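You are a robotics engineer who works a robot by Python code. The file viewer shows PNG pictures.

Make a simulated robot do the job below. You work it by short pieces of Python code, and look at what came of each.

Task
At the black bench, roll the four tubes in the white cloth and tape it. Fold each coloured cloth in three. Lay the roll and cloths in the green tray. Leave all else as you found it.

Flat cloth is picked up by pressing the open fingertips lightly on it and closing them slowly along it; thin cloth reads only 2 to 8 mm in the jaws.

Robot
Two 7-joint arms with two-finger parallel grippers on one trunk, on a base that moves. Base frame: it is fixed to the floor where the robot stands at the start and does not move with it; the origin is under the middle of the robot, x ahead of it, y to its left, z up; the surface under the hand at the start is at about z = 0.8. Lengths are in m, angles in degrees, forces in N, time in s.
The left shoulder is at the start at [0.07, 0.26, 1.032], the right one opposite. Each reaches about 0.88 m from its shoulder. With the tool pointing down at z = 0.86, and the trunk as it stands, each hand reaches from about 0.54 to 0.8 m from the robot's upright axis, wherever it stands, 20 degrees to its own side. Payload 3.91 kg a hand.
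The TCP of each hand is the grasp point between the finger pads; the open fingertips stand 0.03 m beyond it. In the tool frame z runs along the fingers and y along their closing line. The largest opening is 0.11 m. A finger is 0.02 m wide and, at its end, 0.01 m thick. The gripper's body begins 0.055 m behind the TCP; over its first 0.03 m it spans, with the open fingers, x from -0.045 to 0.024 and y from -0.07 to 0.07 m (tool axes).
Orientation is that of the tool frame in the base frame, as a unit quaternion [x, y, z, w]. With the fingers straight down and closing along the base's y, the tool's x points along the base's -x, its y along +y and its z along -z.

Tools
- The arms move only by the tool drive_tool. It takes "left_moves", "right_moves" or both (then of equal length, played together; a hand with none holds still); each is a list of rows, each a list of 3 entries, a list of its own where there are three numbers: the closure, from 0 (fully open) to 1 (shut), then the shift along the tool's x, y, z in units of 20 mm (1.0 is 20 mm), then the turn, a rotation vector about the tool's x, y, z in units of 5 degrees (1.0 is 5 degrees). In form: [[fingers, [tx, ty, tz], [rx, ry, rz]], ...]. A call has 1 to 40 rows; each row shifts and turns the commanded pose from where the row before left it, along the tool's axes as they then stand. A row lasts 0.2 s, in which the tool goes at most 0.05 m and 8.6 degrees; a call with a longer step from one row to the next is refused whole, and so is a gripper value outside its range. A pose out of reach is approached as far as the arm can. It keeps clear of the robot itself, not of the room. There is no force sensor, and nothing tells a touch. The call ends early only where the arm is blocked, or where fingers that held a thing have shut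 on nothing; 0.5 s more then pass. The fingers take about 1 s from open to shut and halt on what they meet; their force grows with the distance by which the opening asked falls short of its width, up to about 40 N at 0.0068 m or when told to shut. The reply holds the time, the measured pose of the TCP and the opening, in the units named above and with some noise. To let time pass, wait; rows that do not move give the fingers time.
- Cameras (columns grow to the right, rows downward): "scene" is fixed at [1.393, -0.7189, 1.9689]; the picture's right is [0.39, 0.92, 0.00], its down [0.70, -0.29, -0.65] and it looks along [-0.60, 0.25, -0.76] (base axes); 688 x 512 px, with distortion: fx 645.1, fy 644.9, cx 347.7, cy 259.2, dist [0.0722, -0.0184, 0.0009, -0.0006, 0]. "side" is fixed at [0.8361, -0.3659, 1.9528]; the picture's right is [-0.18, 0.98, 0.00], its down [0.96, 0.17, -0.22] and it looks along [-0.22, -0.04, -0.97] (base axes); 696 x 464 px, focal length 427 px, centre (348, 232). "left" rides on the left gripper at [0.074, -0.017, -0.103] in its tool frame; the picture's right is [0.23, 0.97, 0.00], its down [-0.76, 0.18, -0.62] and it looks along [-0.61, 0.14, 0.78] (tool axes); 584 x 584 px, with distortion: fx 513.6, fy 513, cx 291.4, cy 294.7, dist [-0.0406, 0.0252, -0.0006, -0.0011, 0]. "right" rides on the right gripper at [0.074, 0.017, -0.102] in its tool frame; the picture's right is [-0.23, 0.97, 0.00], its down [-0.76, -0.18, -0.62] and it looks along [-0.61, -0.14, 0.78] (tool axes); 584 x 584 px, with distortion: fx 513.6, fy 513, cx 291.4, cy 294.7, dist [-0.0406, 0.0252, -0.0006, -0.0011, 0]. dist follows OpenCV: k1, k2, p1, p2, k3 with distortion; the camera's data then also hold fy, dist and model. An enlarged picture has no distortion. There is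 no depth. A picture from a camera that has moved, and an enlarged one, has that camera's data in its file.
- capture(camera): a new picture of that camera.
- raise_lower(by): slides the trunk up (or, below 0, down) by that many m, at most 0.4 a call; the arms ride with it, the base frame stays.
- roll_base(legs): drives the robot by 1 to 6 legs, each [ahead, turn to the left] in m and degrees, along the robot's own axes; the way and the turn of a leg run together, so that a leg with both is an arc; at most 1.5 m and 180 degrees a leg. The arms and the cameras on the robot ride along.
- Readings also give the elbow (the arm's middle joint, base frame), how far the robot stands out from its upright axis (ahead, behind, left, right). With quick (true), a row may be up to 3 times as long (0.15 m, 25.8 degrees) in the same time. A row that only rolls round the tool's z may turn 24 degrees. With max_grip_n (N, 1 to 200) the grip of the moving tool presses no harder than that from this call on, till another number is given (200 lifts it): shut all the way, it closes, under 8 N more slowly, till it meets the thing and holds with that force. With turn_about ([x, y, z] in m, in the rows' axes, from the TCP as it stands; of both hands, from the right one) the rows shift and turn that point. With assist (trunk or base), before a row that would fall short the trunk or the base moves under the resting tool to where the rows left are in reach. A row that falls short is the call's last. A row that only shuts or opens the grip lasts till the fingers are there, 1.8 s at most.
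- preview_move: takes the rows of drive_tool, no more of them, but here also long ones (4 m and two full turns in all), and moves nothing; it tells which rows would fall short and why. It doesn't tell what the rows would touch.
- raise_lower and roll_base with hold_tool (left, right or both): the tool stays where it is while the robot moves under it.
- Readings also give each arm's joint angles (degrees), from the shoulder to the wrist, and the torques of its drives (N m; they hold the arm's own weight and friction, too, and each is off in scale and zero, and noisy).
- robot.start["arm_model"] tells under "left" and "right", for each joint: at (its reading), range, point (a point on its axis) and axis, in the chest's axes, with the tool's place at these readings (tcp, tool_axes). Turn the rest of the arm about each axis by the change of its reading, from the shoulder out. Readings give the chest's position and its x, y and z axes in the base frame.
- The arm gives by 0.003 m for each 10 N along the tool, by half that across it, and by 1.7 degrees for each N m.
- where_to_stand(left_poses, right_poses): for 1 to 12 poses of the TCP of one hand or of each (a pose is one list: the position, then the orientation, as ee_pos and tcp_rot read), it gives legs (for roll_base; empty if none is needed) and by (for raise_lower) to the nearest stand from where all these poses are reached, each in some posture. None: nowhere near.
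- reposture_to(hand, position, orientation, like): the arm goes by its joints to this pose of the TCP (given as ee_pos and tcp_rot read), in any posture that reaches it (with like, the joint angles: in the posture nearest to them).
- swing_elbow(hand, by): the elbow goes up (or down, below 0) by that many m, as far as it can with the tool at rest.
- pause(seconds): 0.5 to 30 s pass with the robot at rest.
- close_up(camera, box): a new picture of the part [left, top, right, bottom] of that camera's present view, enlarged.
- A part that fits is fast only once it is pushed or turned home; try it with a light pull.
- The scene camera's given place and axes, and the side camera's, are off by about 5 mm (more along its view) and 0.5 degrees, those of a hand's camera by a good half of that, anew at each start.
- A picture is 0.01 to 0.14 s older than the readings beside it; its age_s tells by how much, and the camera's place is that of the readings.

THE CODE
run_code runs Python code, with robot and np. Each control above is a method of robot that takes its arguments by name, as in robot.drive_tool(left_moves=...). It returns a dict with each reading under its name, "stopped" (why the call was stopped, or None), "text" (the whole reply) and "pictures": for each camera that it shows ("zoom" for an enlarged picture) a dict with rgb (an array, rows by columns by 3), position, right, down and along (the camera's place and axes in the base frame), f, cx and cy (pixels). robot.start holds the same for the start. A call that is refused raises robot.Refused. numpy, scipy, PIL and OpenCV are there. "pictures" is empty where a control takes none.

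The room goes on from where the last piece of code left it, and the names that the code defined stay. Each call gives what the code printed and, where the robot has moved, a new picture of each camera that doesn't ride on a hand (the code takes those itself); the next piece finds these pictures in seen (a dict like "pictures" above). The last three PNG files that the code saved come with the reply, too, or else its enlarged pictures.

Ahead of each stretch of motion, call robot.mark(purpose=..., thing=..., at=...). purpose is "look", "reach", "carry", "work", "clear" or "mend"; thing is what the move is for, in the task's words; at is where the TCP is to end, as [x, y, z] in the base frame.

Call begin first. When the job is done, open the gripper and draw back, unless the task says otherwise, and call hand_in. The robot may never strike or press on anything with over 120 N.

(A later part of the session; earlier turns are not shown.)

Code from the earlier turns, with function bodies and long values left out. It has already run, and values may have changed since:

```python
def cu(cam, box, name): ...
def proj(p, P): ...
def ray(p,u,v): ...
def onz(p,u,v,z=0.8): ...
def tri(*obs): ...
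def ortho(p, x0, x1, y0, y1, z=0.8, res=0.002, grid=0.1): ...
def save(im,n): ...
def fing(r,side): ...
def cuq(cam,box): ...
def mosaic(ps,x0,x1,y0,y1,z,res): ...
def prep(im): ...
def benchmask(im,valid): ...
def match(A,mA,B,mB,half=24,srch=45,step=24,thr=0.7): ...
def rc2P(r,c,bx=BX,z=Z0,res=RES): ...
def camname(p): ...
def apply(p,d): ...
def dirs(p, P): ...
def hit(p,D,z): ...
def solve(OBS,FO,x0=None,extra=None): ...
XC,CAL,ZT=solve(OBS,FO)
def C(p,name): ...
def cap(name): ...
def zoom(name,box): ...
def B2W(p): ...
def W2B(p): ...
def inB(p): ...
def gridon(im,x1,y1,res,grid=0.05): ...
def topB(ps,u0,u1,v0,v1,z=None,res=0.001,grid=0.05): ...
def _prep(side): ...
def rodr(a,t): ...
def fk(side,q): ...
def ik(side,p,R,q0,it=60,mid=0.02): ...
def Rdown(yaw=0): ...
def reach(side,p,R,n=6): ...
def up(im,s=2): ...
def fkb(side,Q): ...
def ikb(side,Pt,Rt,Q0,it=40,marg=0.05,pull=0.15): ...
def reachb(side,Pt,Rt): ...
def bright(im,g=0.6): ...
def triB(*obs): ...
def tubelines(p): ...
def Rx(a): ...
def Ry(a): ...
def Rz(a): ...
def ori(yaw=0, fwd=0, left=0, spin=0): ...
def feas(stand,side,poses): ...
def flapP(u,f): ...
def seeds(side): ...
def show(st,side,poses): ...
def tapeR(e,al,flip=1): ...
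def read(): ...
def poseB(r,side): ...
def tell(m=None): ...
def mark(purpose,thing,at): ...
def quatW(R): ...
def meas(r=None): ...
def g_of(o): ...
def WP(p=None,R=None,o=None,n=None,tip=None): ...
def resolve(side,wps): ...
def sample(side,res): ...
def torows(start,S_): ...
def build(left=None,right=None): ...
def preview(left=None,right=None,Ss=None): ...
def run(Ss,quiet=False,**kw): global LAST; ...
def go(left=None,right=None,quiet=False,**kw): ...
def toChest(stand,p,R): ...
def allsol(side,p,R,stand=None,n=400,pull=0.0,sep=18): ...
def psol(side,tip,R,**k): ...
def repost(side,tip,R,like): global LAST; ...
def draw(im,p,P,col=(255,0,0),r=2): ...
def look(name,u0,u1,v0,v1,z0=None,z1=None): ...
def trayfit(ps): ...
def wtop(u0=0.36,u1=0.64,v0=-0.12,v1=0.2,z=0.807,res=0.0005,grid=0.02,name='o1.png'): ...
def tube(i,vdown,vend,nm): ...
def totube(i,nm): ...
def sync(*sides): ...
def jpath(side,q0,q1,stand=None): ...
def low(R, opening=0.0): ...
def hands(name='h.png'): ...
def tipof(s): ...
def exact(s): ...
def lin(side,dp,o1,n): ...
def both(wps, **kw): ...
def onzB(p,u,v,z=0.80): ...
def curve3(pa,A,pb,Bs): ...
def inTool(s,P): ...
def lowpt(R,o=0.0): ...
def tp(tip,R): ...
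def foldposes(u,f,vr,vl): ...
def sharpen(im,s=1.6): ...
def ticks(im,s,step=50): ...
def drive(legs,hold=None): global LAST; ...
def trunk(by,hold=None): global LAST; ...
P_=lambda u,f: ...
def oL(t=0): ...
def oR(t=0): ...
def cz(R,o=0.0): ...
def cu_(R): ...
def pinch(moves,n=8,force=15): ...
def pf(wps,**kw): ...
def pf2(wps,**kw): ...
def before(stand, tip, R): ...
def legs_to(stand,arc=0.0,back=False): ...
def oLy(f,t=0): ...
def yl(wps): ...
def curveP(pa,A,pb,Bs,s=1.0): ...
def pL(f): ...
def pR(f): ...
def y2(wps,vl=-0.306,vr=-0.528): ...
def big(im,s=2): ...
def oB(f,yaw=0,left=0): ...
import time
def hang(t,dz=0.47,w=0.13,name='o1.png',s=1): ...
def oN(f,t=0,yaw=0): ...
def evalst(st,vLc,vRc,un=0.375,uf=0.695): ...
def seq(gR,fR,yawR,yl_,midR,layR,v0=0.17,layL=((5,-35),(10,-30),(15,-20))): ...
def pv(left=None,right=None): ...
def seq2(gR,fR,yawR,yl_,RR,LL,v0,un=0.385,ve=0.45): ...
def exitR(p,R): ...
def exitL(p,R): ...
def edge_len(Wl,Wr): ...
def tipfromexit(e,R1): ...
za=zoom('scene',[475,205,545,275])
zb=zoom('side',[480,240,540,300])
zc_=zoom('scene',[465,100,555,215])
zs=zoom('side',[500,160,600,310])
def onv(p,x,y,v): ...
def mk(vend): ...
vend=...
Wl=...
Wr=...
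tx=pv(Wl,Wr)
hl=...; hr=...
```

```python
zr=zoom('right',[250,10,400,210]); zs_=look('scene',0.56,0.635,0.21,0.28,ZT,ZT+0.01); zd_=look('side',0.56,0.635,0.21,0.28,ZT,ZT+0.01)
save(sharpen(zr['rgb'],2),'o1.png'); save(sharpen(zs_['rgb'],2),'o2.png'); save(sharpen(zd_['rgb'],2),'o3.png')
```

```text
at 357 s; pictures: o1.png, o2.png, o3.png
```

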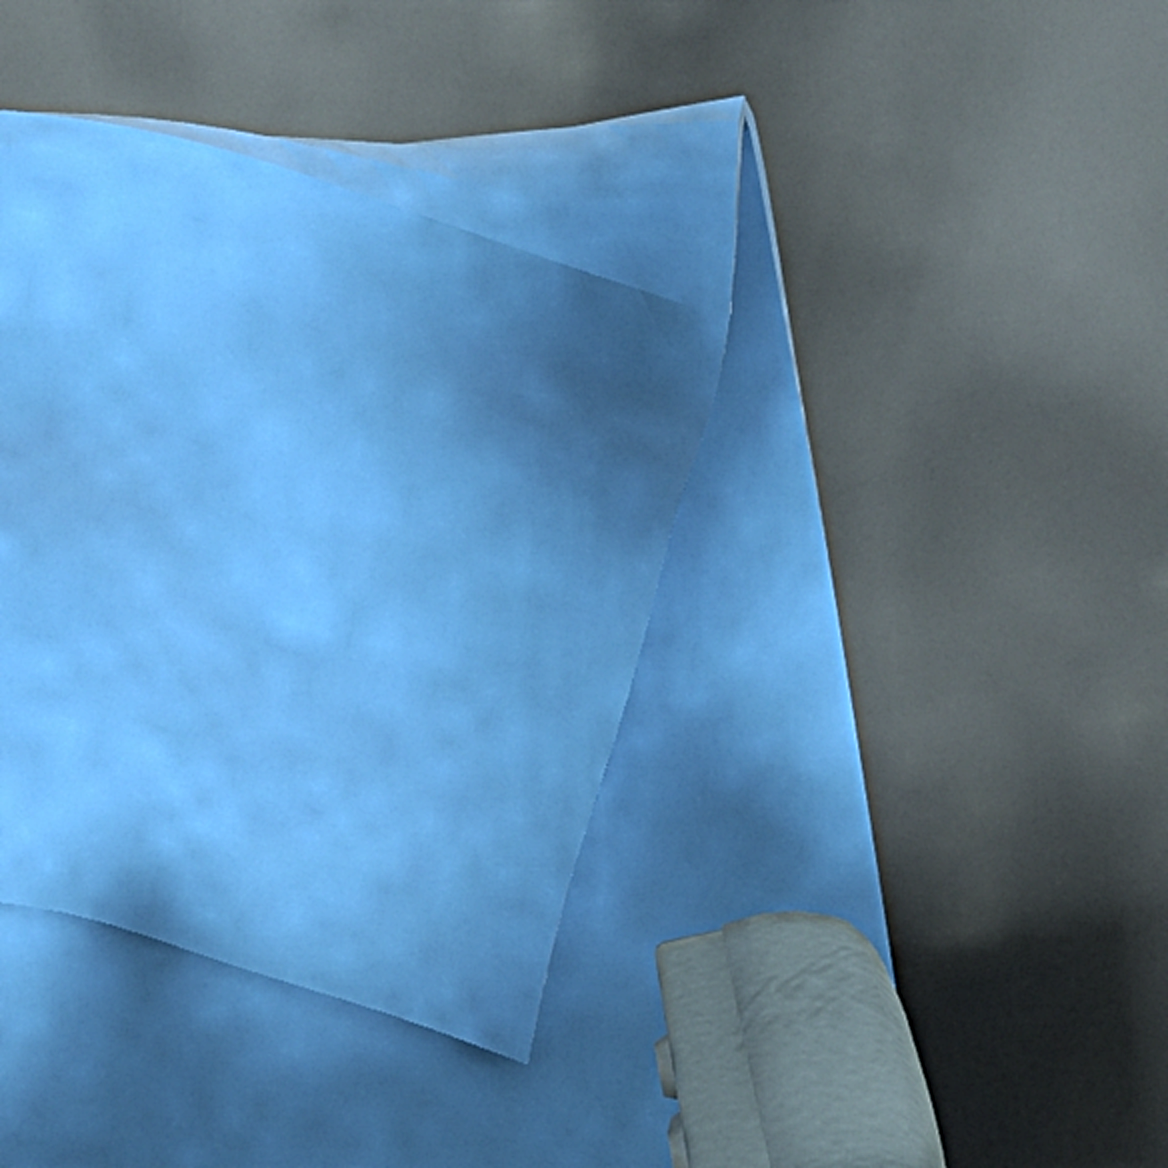

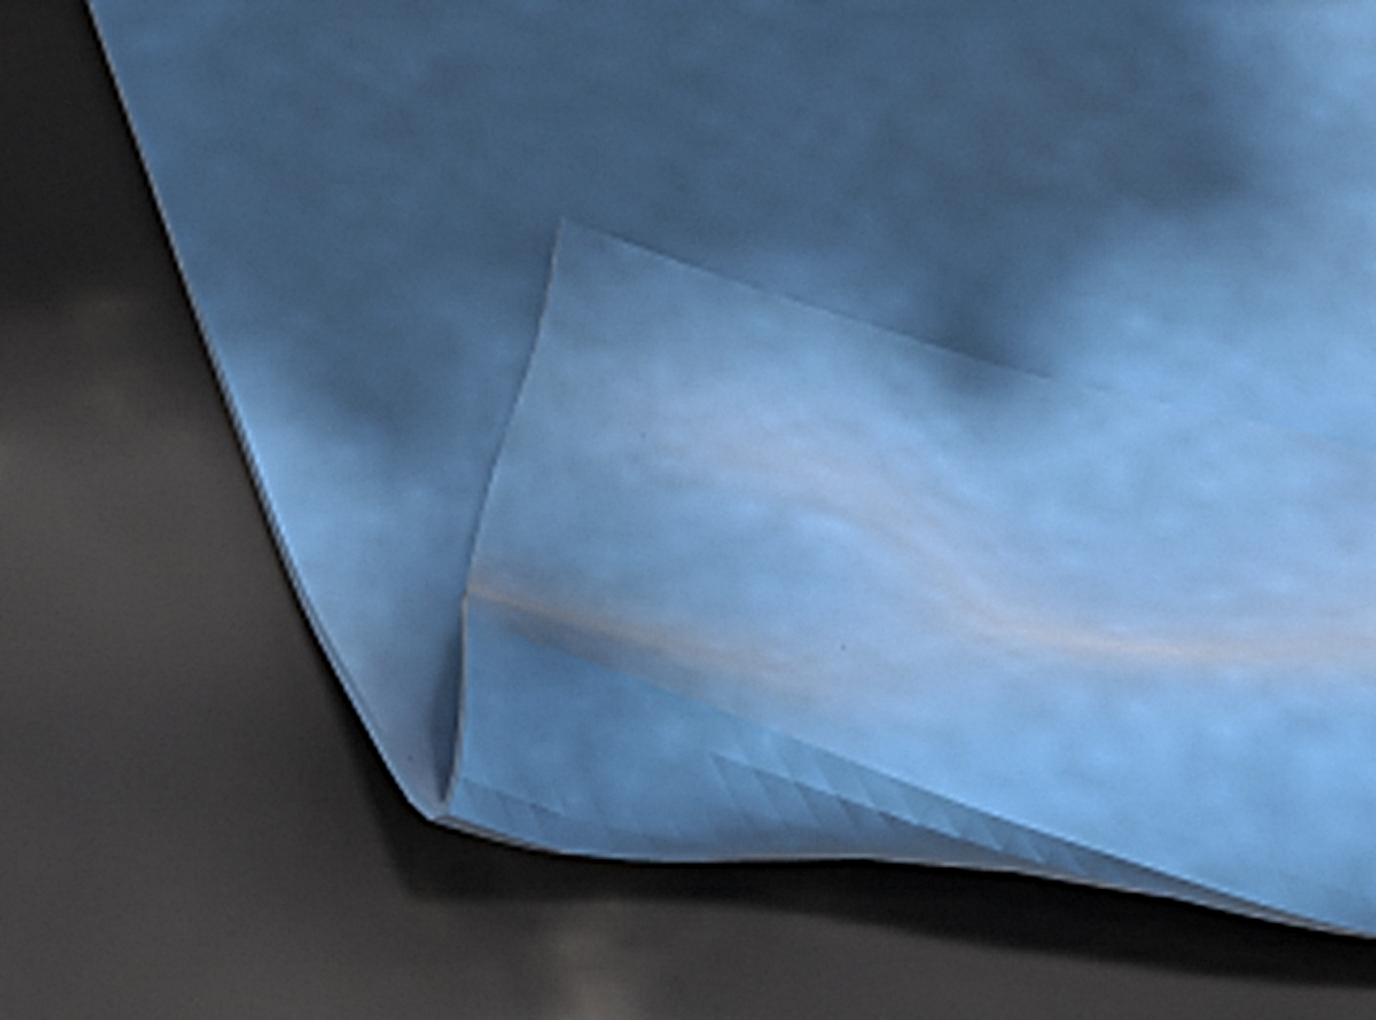

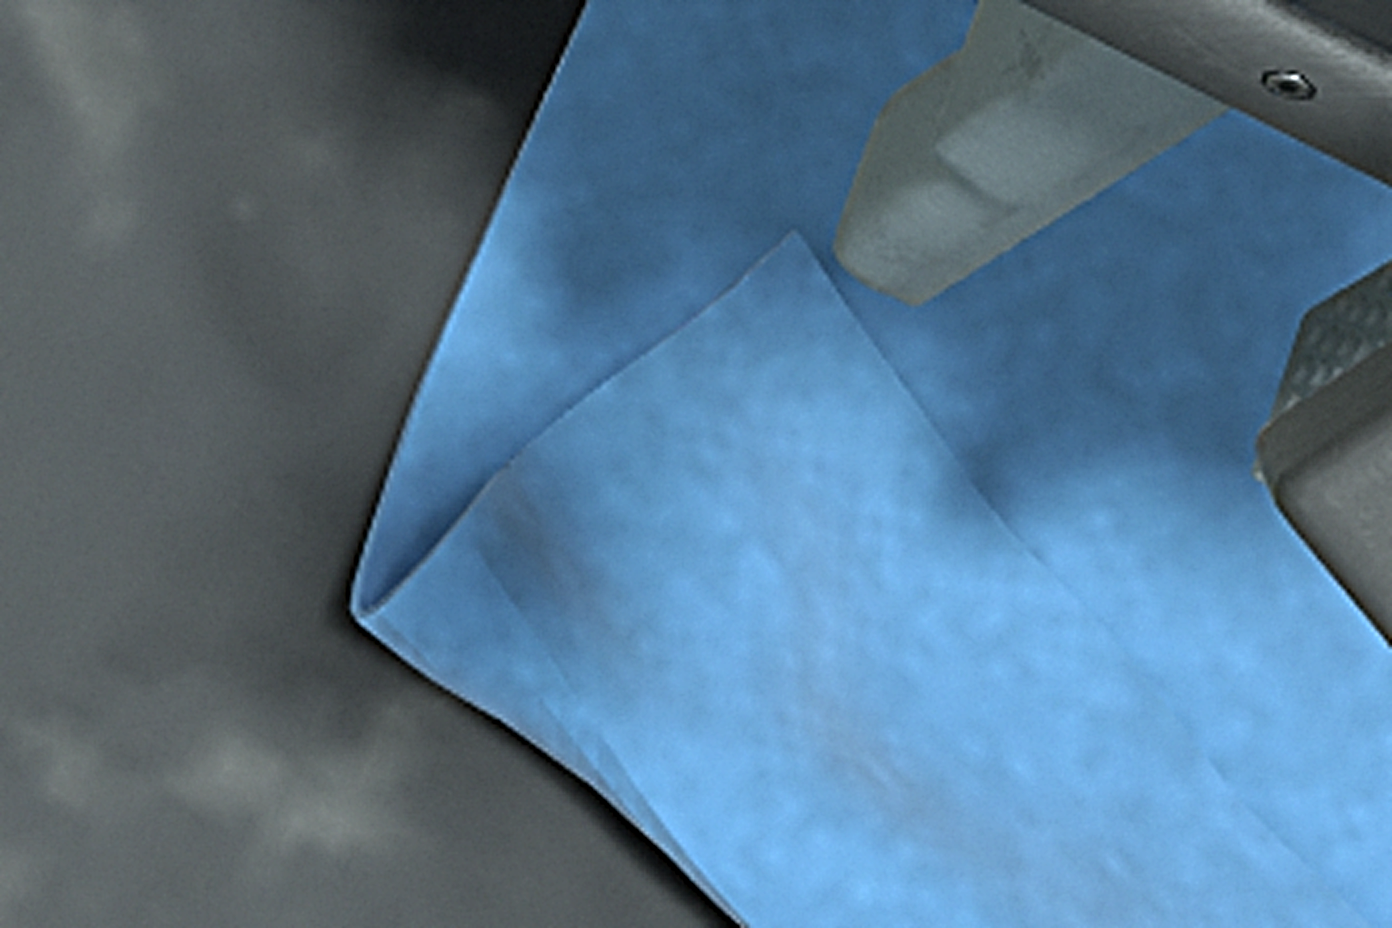

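```python
print('C',triB((zr,527/2,1063/2),(zs_,563/2,217/2),(zd_,796/2,230/2)),triB((zs_,563/2,217/2),(zd_,796/2,230/2)))
print('fold',triB((zr,745/2,98/2),(zs_,433/2,820/2),(zd_,356/2,615/2)),triB((zs_,433/2,820/2),(zd_,356/2,615/2)))
Er=[(527,1063),(546,975),(600,795),(640,660),(680,505),(712,410),(731,312),(742,125)]
Es=[(563,217),(538,340),(505,440),(480,530),(466,597),(462,720),(452,795)]
Ed=[(796,230),(733,290),(650,352),(570,412),(508,464),(440,540),(375,610)]
print('flap edge (scene+side)'); print(curveP(zs_,Es,zd_,Ed,s=2))
print('flap edge (hand+scene)'); print(curveP(zr,Er,zs_,Es,s=2))
Mr=[(890,960),(850,700),(802,410),(775,240),(755,115)]; Ms=[(90,0),(160,200),(240,420),(320,640),(405,795)]; Md=[(586,0),(510,180),(440,335),(385,490),(353,600)]
print('main edge (scene+side)'); print(curveP(zs_,Ms,zd_,Md,s=2))
print('main edge (hand+scene)'); print(curveP(zr,Mr,zs_,Ms[1:],s=2))
for k,px in {'B2':(557,188),'Bfold':(602,145),'ledge':(582,212),'ledge2':(457,703),'hem':(700,315)}.items(): print(k,onzB(hl,px[0]/2,px[1]/2,0.803))
```

```text
C (array([0.5684, 0.2438, 0.8035]), [0.002, 0.0012, 0.0009]) (array([0.5683, 0.245 , 0.8019]), [0.0001, 0.0001])
fold (array([0.63  , 0.2164, 0.8088]), [0.0016, 0.0008, 0.0012]) (array([0.6296, 0.2177, 0.8071]), [0.0004, 0.0004])
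flap edge (scene+side)
[[0.5683 0.245  0.8019]
 [0.5795 0.2396 0.8091]
 [0.5891 0.235  0.8067]
 [0.5992 0.2298 0.8071]
 [0.6077 0.2257 0.8086]
 [0.6221 0.2186 0.8226]
 [0.6311 0.2165 0.8189]]
flap edge (hand+scene)
[[0.5986 0.2291 0.8382]
 [0.6162 0.2209 0.8455]
 [0.6188 0.2194 0.8375]
 [0.6211 0.2184 0.8301]
 [0.624  0.2174 0.8261]
 [0.6282 0.2168 0.8176]
 [0.6283 0.217  0.8095]]
main edge (scene+side)
[[0.5551 0.2158 0.7998]
 [0.5768 0.2164 0.799 ]
 [0.5965 0.2157 0.8015]
 [0.6145 0.2172 0.801 ]
 [0.6288 0.2157 0.8095]]
main edge (hand+scene)
[[0.5698 0.213  0.8082]
 [0.5888 0.2138 0.8056]
 [0.6105 0.2141 0.8055]
 [0.6283 0.2148 0.8089]]
B2 [0.6823 0.4686 0.803 ]
Bfold [0.6925 0.4613 0.803 ]
ledge [0.6788 0.4625 0.803 ]
ledge2 [0.5563 0.4683 0.803 ]
hem [0.6633 0.4323 0.803 ]
at 357 s; pictures: none, as the robot has not moved
```

```python
Rr1=ori(-22,5,1.0,180); Rl1=ori(0,6,-3,-180)
e_=np.array([np.cos(np.radians(-22)),np.sin(np.radians(-22)),0]); n_=np.array([-e_[1],e_[0],0])
cR=np.array([0.5684,0.2442,0])+0.017*e_+0.0125*n_; cL=np.array([0.675,0.453,0])
print(cR,lowpt(Rr1,0.033),lowpt(Rl1,0.036))
Wl=[WP(tip=cL+[0,0,0.83],R=Rl1,o=0.038,n=6),WP(tip=cL+[0,0,0.8015],n=4)]
Wr=[WP(tip=cR+[0,0,0.83],R=Rr1,o=0.034,n=6),WP(tip=cR+[0,0,0.8025],n=4)]
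tx=pv(Wl+[WP(tip=(0.62,0.453,0.865),R=oN(25),n=4),WP(tip=(0.53,0.453,0.86),R=oN(45),n=4),WP(tip=(0.485,0.453,0.82),R=oN(55),n=4)],
      Wr+[WP(tip=(0.58,0.25,0.84),R=oB(10,-10),n=4),WP(tip=(0.53,0.24,0.85),R=oB(15),n=4),WP(tip=(0.485,0.24,0.82),R=oB(20),n=4)]); print(tx)
if 'every row' in tx:
    mark('reach','blue cloth',cR+[0,0,0.8325])
    go(Wl,Wr)
    hl,hr=cap('left'),cap('right'); save(big(hl['rgb'][:400]),'o2.png'); save(big(hr['rgb'][:400]),'o3.png')
```

```text
[0.5888 0.2494 0.    ] [-0.0092  0.0037 -0.0013] [-0.0099  0.0279 -0.0025]
every row is in reach
left tip [0.6748 0.4536 0.8025] err mm [-0.2  0.5  1. ] deg 0.2 open 0.0376 q [ 56.   4. -91.  34. -53. -15. -72.] tq [24.7 -2.2  0.2  3.1 -0.1  0.1 -0.3]
right tip [0.5891 0.2502 0.8024] err mm [ 0.2  0.9 -0.1] deg 0.2 open 0.0342 q [  16.   -3.  -30.   71.  -13.  -83. -108.] tq [12.8 -4.5  1.   6.5  0.1  0.1 -0.1]
at 359 s; pictures: scene, side, o2.png, o3.png
```

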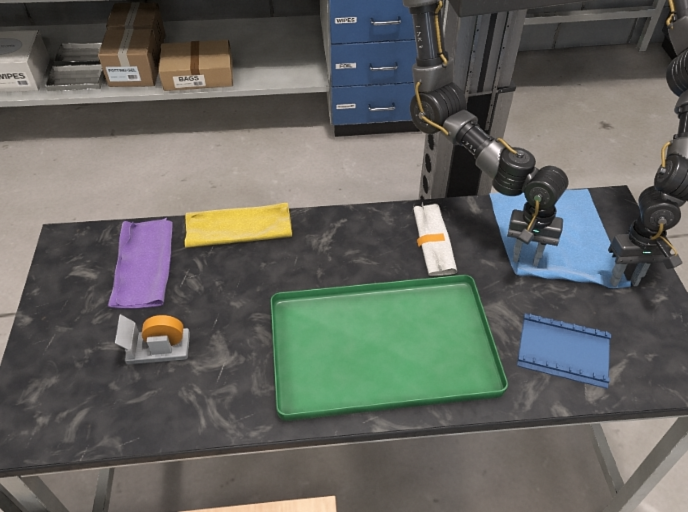

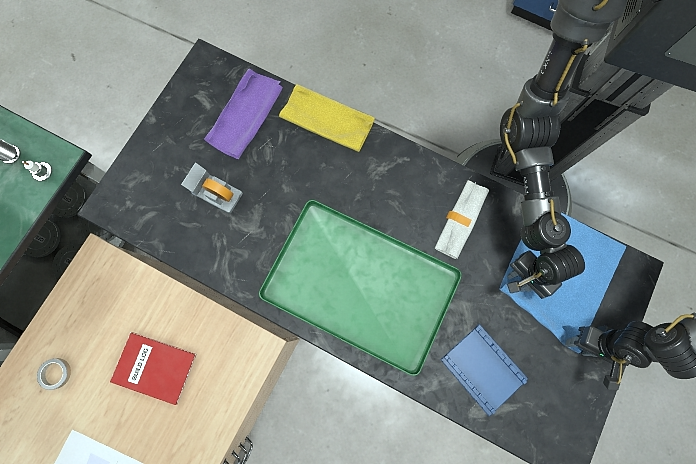

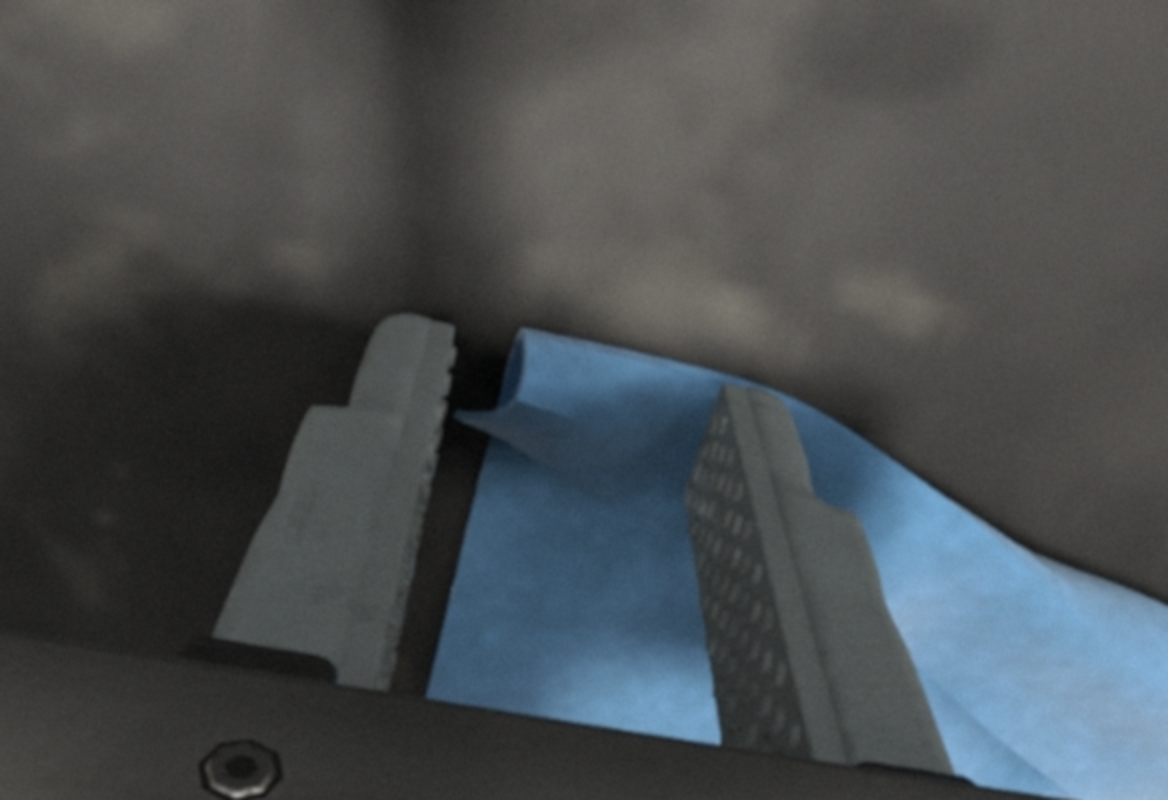

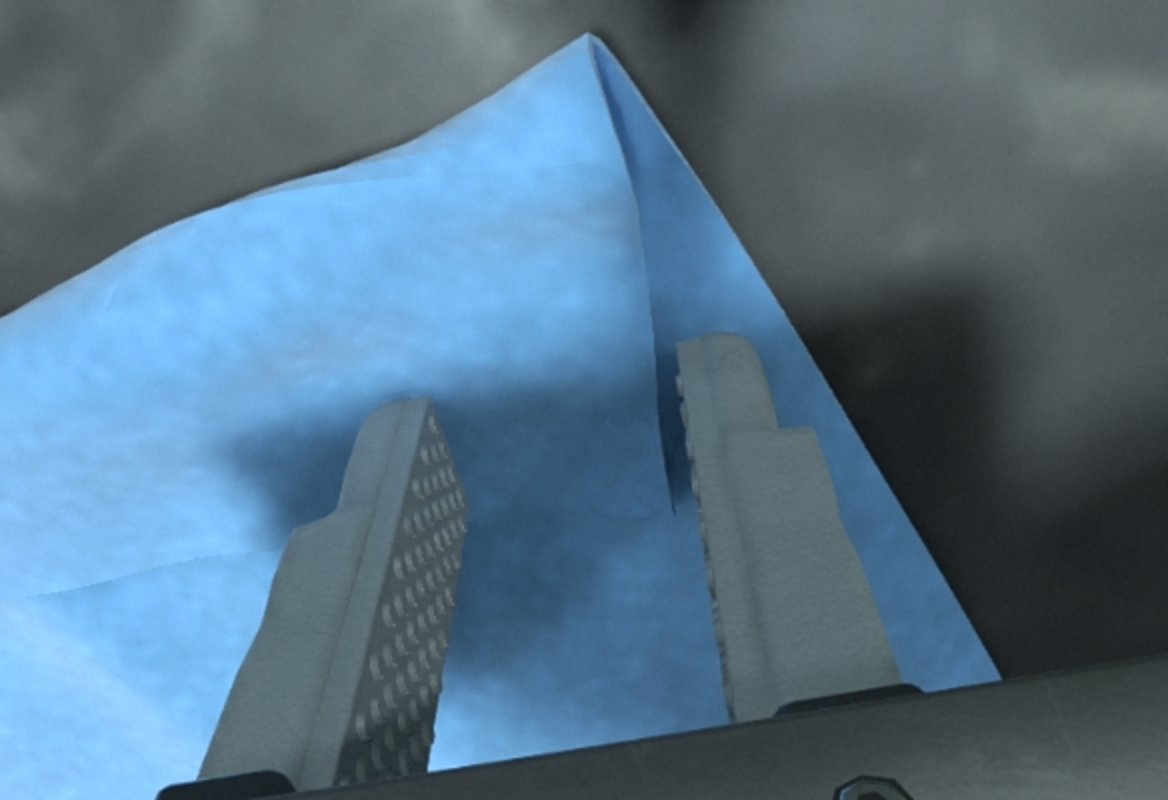

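```python
mark('reach','blue cloth',cR+0.014*n_+[0,0,0.832])
print(pinch({'left':[0,-0.016,0.0],'right':list(0.014*n_+[0,0,-0.0004])},n=8,force=12))
hl,hr=cap('left'),cap('right'); save(big(hl['rgb'][:400]),'o2.png'); save(big(hr['rgb'][:400]),'o3.png')
zs_=look('scene',0.56,0.69,0.20,0.48,ZT,ZT+0.02); save(big(zs_['rgb']),'o1.png')
```

```text
left tip [0.6748 0.4361 0.8034] err mm [-0.2 -0.9  1.9] deg 0.1 open 0.0042 q [ 56.   2. -91.  33. -53. -15. -71.] tq [22.8 -1.5 -0.4  2.3 -0.3 -0.2 -0.2]
right tip [0.5945 0.2625 0.8025] err mm [0.3 0.1 0.4] deg 0.1 open 0.0027 q [  17.   -5.  -31.   69.   -8.  -83. -111.] tq [12.2 -4.   1.3  5.8  0.2 -0.2 -0. ]
{'left': 0.0042, 'right': 0.0027}
at 362 s; pictures: scene, side, o2.png, o3.png, o1.png
```

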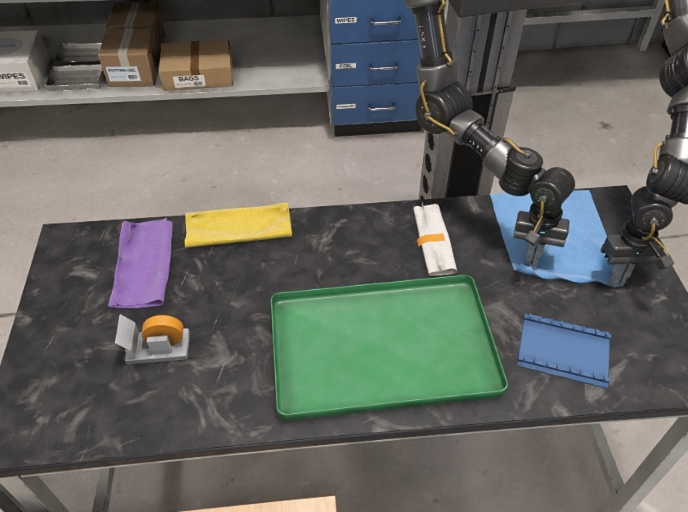

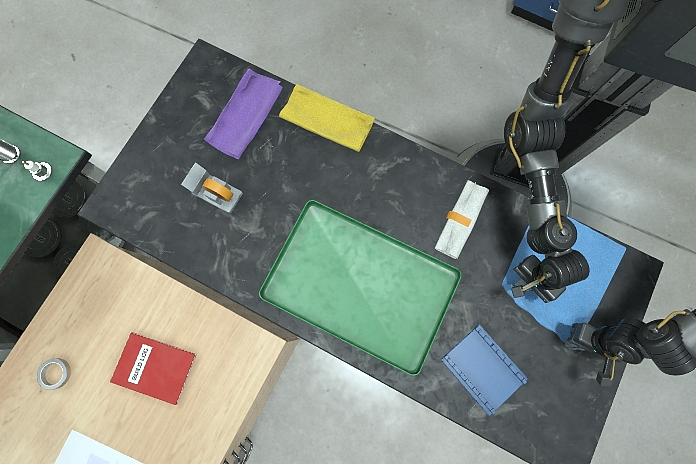

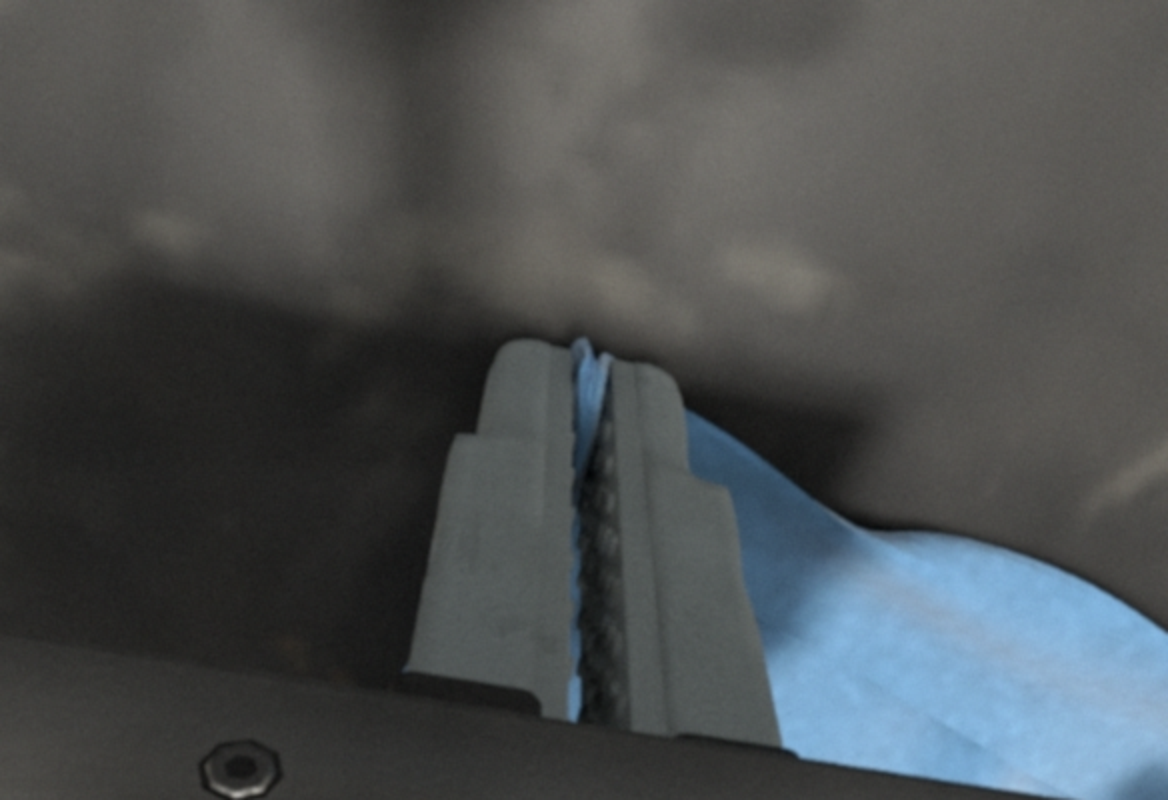

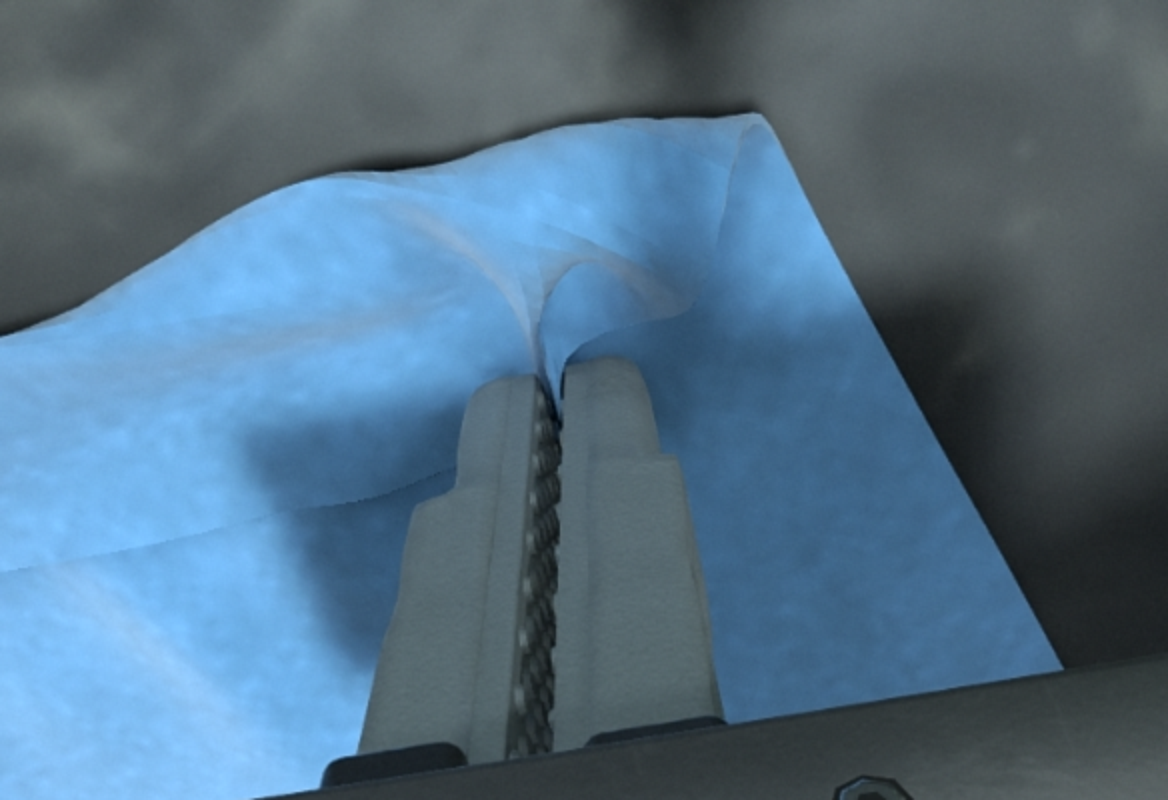

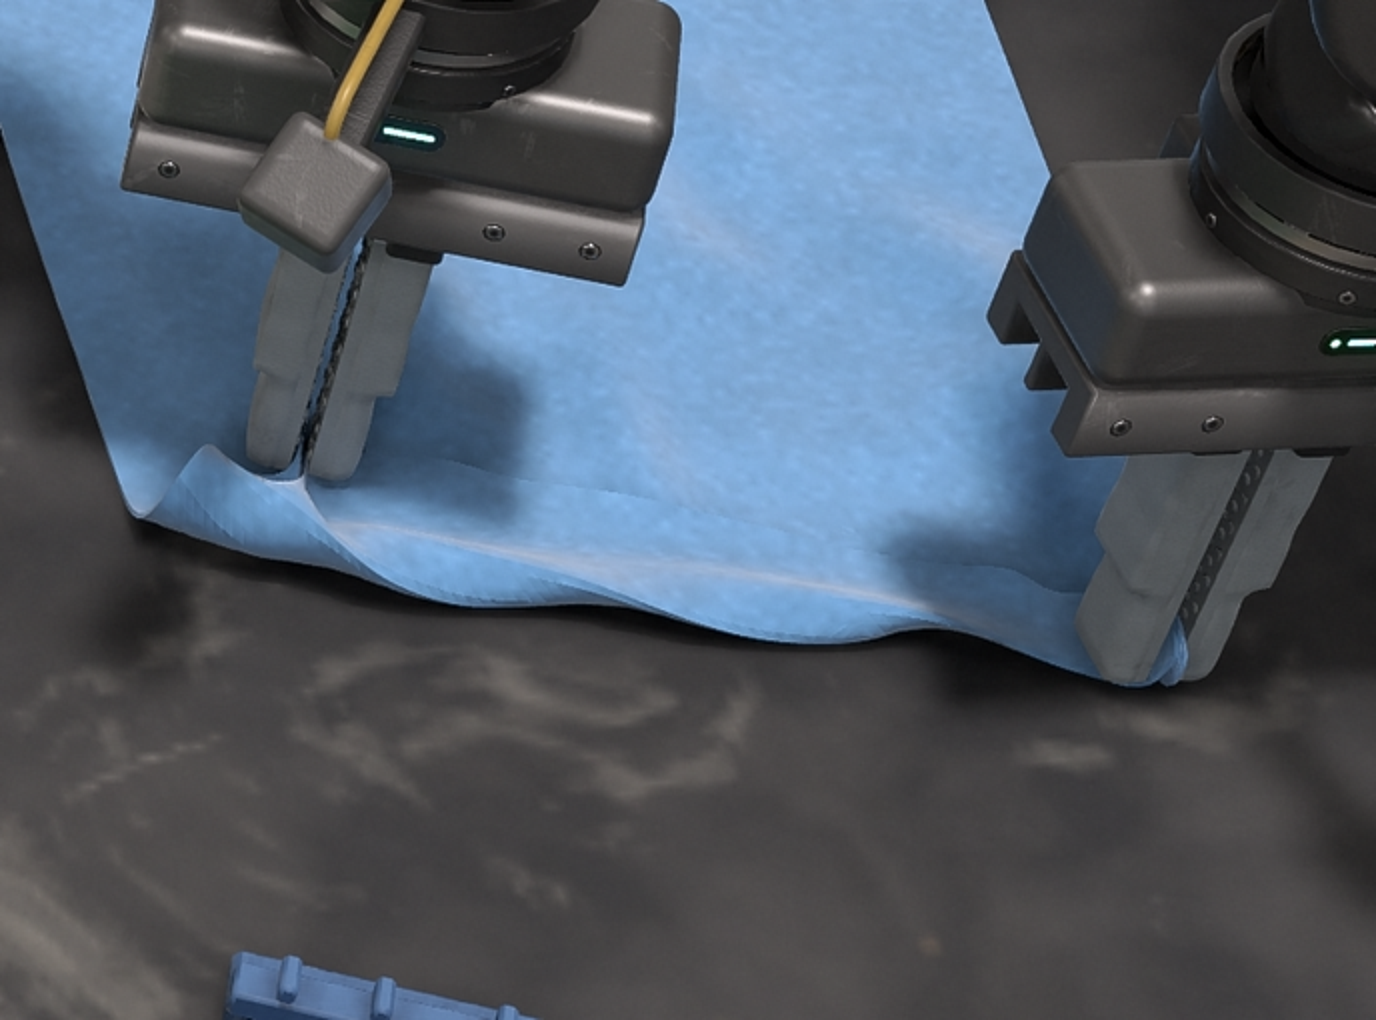

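```python
Wl=[WP(tip=(0.66,0.437,0.838),R=oN(14),n=3),WP(tip=(0.60,0.439,0.862),R=oN(30),n=4),WP(tip=(0.548,0.44,0.848),R=oN(42),n=4),WP(tip=(0.518,0.44,0.82),R=oN(45),n=4)]
Wr=[WP(tip=(0.588,0.259,0.822),R=oB(6,-19),n=3),WP(tip=(0.56,0.251,0.84),R=oB(8,-10),n=4),WP(tip=(0.527,0.247,0.836),R=oB(10,-2),n=4),WP(tip=(0.503,0.246,0.815),R=oB(10,0),n=4)]
Ss=build(Wl,Wr); print(np.array([np.linalg.norm(l_[0]+0.03*l_[1][:,2]-r_[0]-0.03*r_[1][:,2]) for l_,r_ in zip(Ss['left'],Ss['right'])]).round(3))
tx=pv(Wl,Wr); print(tx)
if 'every row' in tx:
    mark('work','blue cloth',(0.497,0.44,0.841))
    go(Wl,Wr); time.sleep(1)
    a,b=wtop(0.32,0.70,0.16,0.52,z=0.803,res=0.0006); save(big(a['rgb']),'o2.png'); hands('o3.png')
```

```text
[0.192 0.193 0.193 0.193 0.193 0.193 0.193 0.194 0.194 0.194 0.195 0.194
 0.195 0.195 0.195]
every row is in reach
left tip [0.5174 0.4399 0.8198] err mm [-0.5 -0.1 -0.1] deg 0.2 open 0.0042 q [  54.   15. -147.   95.   38.  -72.  -78.] tq [18.6  0.9 -0.8  4.1  0.6 -0.8 -0.4]
right tip [0.5029 0.247  0.8151] err mm [-0.2  0.8  0.1] deg 0.3 open 0.0027 q [   7.    6.  -43.   92.  -17.  -86. -114.] tq [ 8.1 -1.8  2.6  6.4  0.2 -0.4 -0. ]
at 366 s; pictures: scene, side, o1.png, o2.png, o3.png
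```

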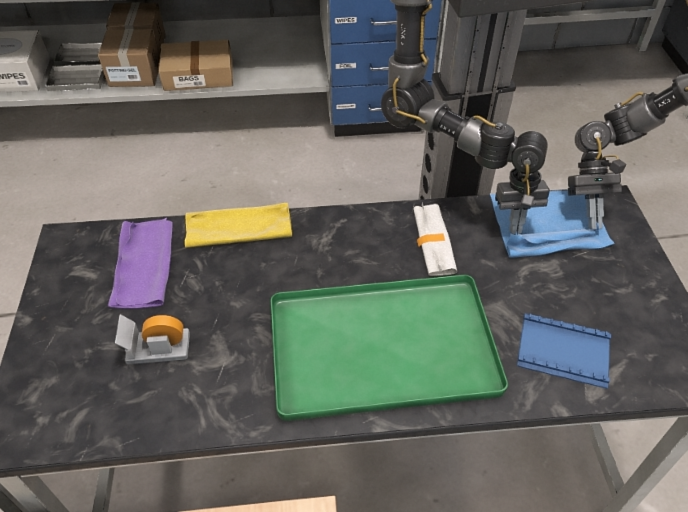

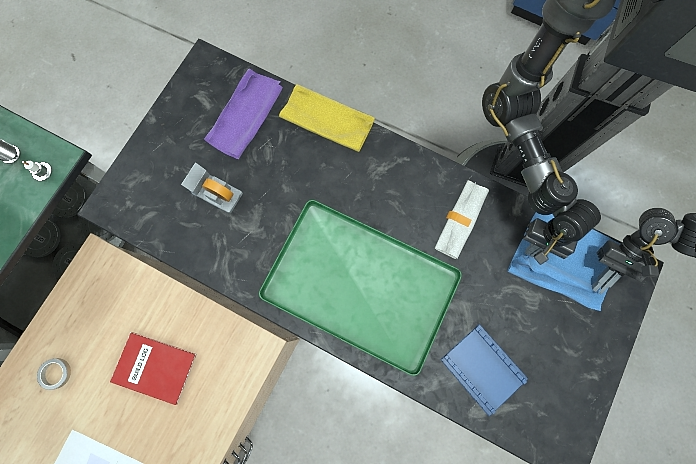

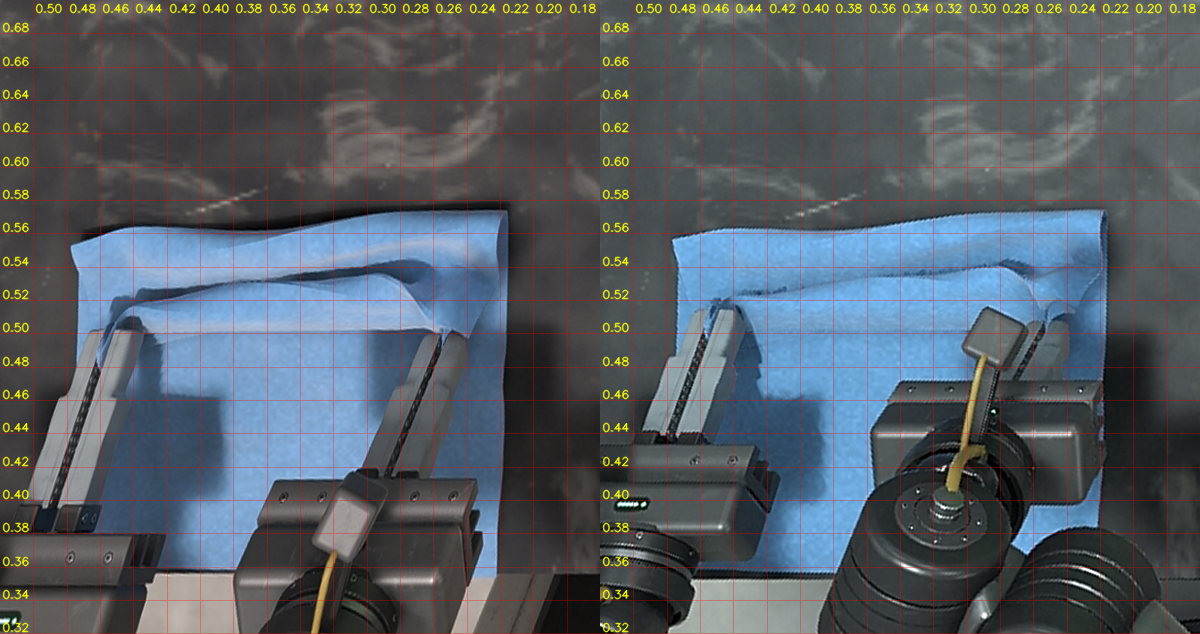

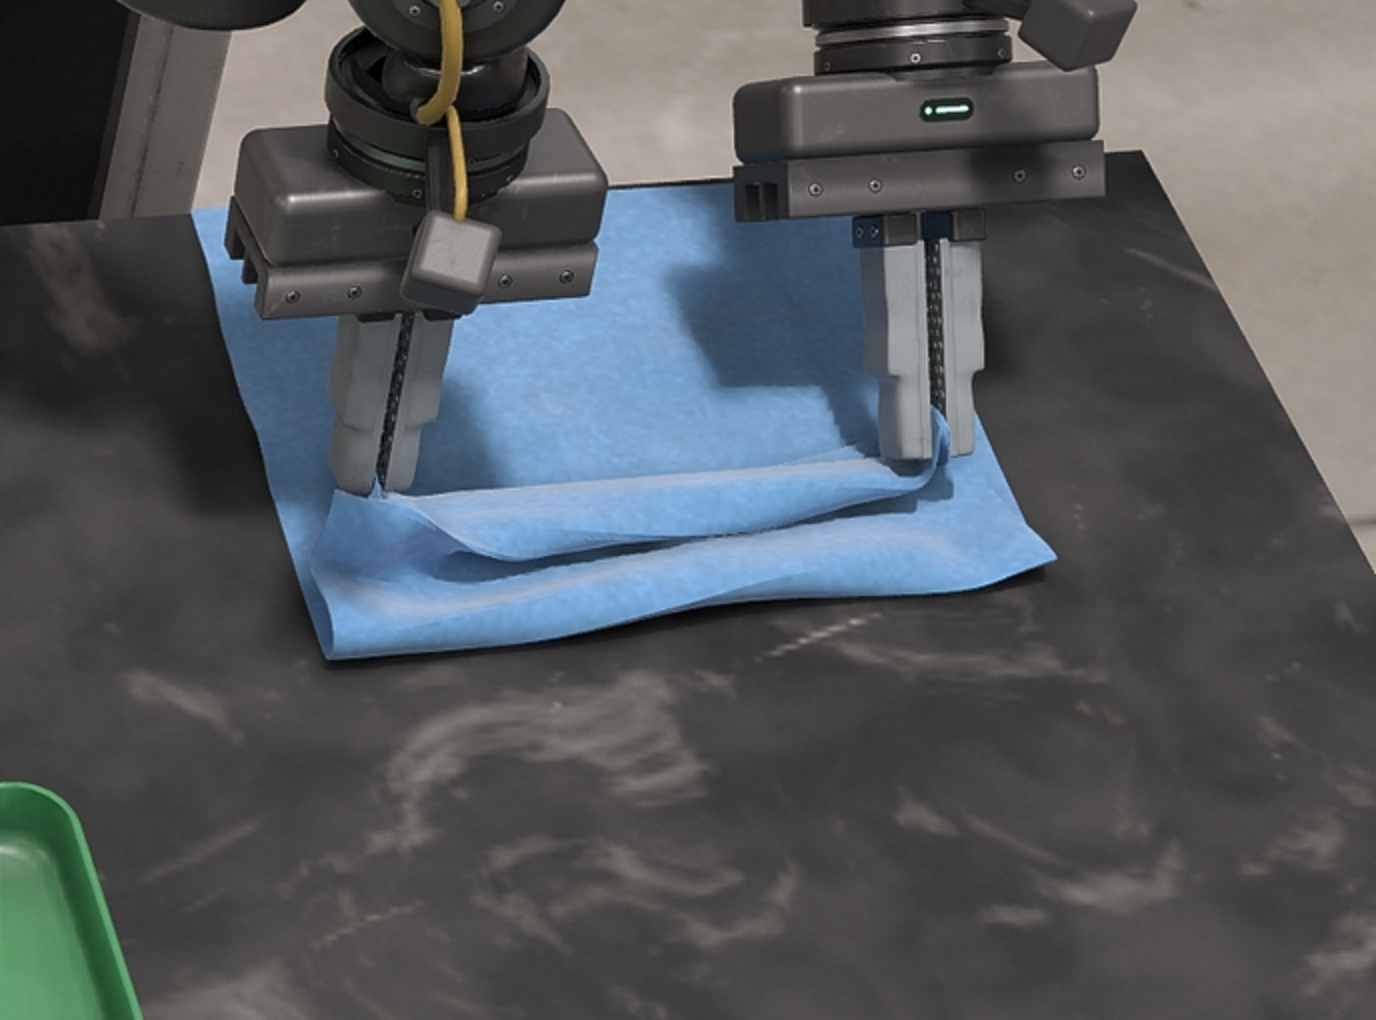

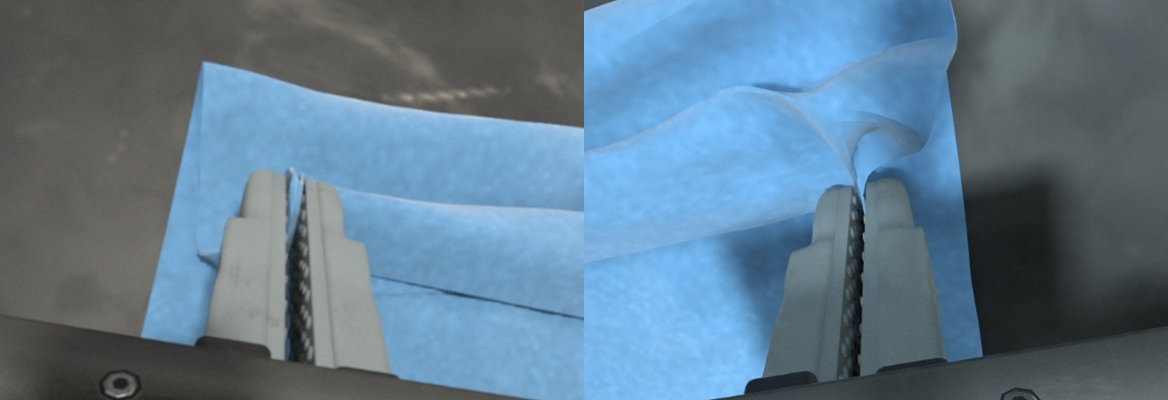

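```python
Wl=[WP(tip=(0.525,0.44,0.872),R=oN(45),n=4),WP(tip=(0.565,0.44,0.897),R=oN(48),n=3),WP(tip=(0.603,0.44,0.888),R=oN(50),n=4)]
Wr=[WP(tip=(0.513,0.245,0.872),R=oB(18),n=4),WP(tip=(0.555,0.244,0.903),R=oB(32),n=3),WP(tip=(0.596,0.244,0.897),R=oB(45),n=4)]
tx=pv(Wl+[WP(tip=(0.565,0.44,0.893),R=oN(50),n=3),WP(tip=(0.525,0.44,0.865),R=oN(50),n=3),WP(tip=(0.505,0.44,0.82),R=oN(48),n=3)],Wr+[WP(tip=(0.555,0.244,0.90),R=oB(40),n=3),WP(tip=(0.51,0.244,0.868),R=oB(30),n=3),WP(tip=(0.49,0.244,0.815),R=oB(20),n=3)]); print(tx)
if 'every row' in tx:
    mark('mend','blue cloth',(0.58,0.44,0.907))
    go(Wl,Wr); time.sleep(1)
    a=look('scene',0.45,0.66,0.19,0.50,ZT,0.92); b=look('side',0.45,0.66,0.19,0.50,ZT,0.92); save(big(a['rgb']),'o1.png'); save(big(b['rgb']),'o2.png'); hands('o3.png')
```

```text
every row is in reach
left tip [0.6025 0.4391 0.8877] err mm [-0.5 -0.7 -0.3] deg 0.4 open 0.0042 q [  58.   21. -132.   98.   32.  -69.  -86.] tq [19.9  2.4  0.7  3.4  0.5 -1.  -0.3]
right tip [0.5946 0.245  0.8962] err mm [-1.4  0.8 -0.8] deg 0.3 open 0.0027 q [  49.   16. -109.   99.   -4.  -86.  -63.] tq [14.9  3.3  6.3  2.8  0.8 -1.2  0. ]
at 368 s; pictures: scene, side, o1.png, o2.png, o3.png
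```

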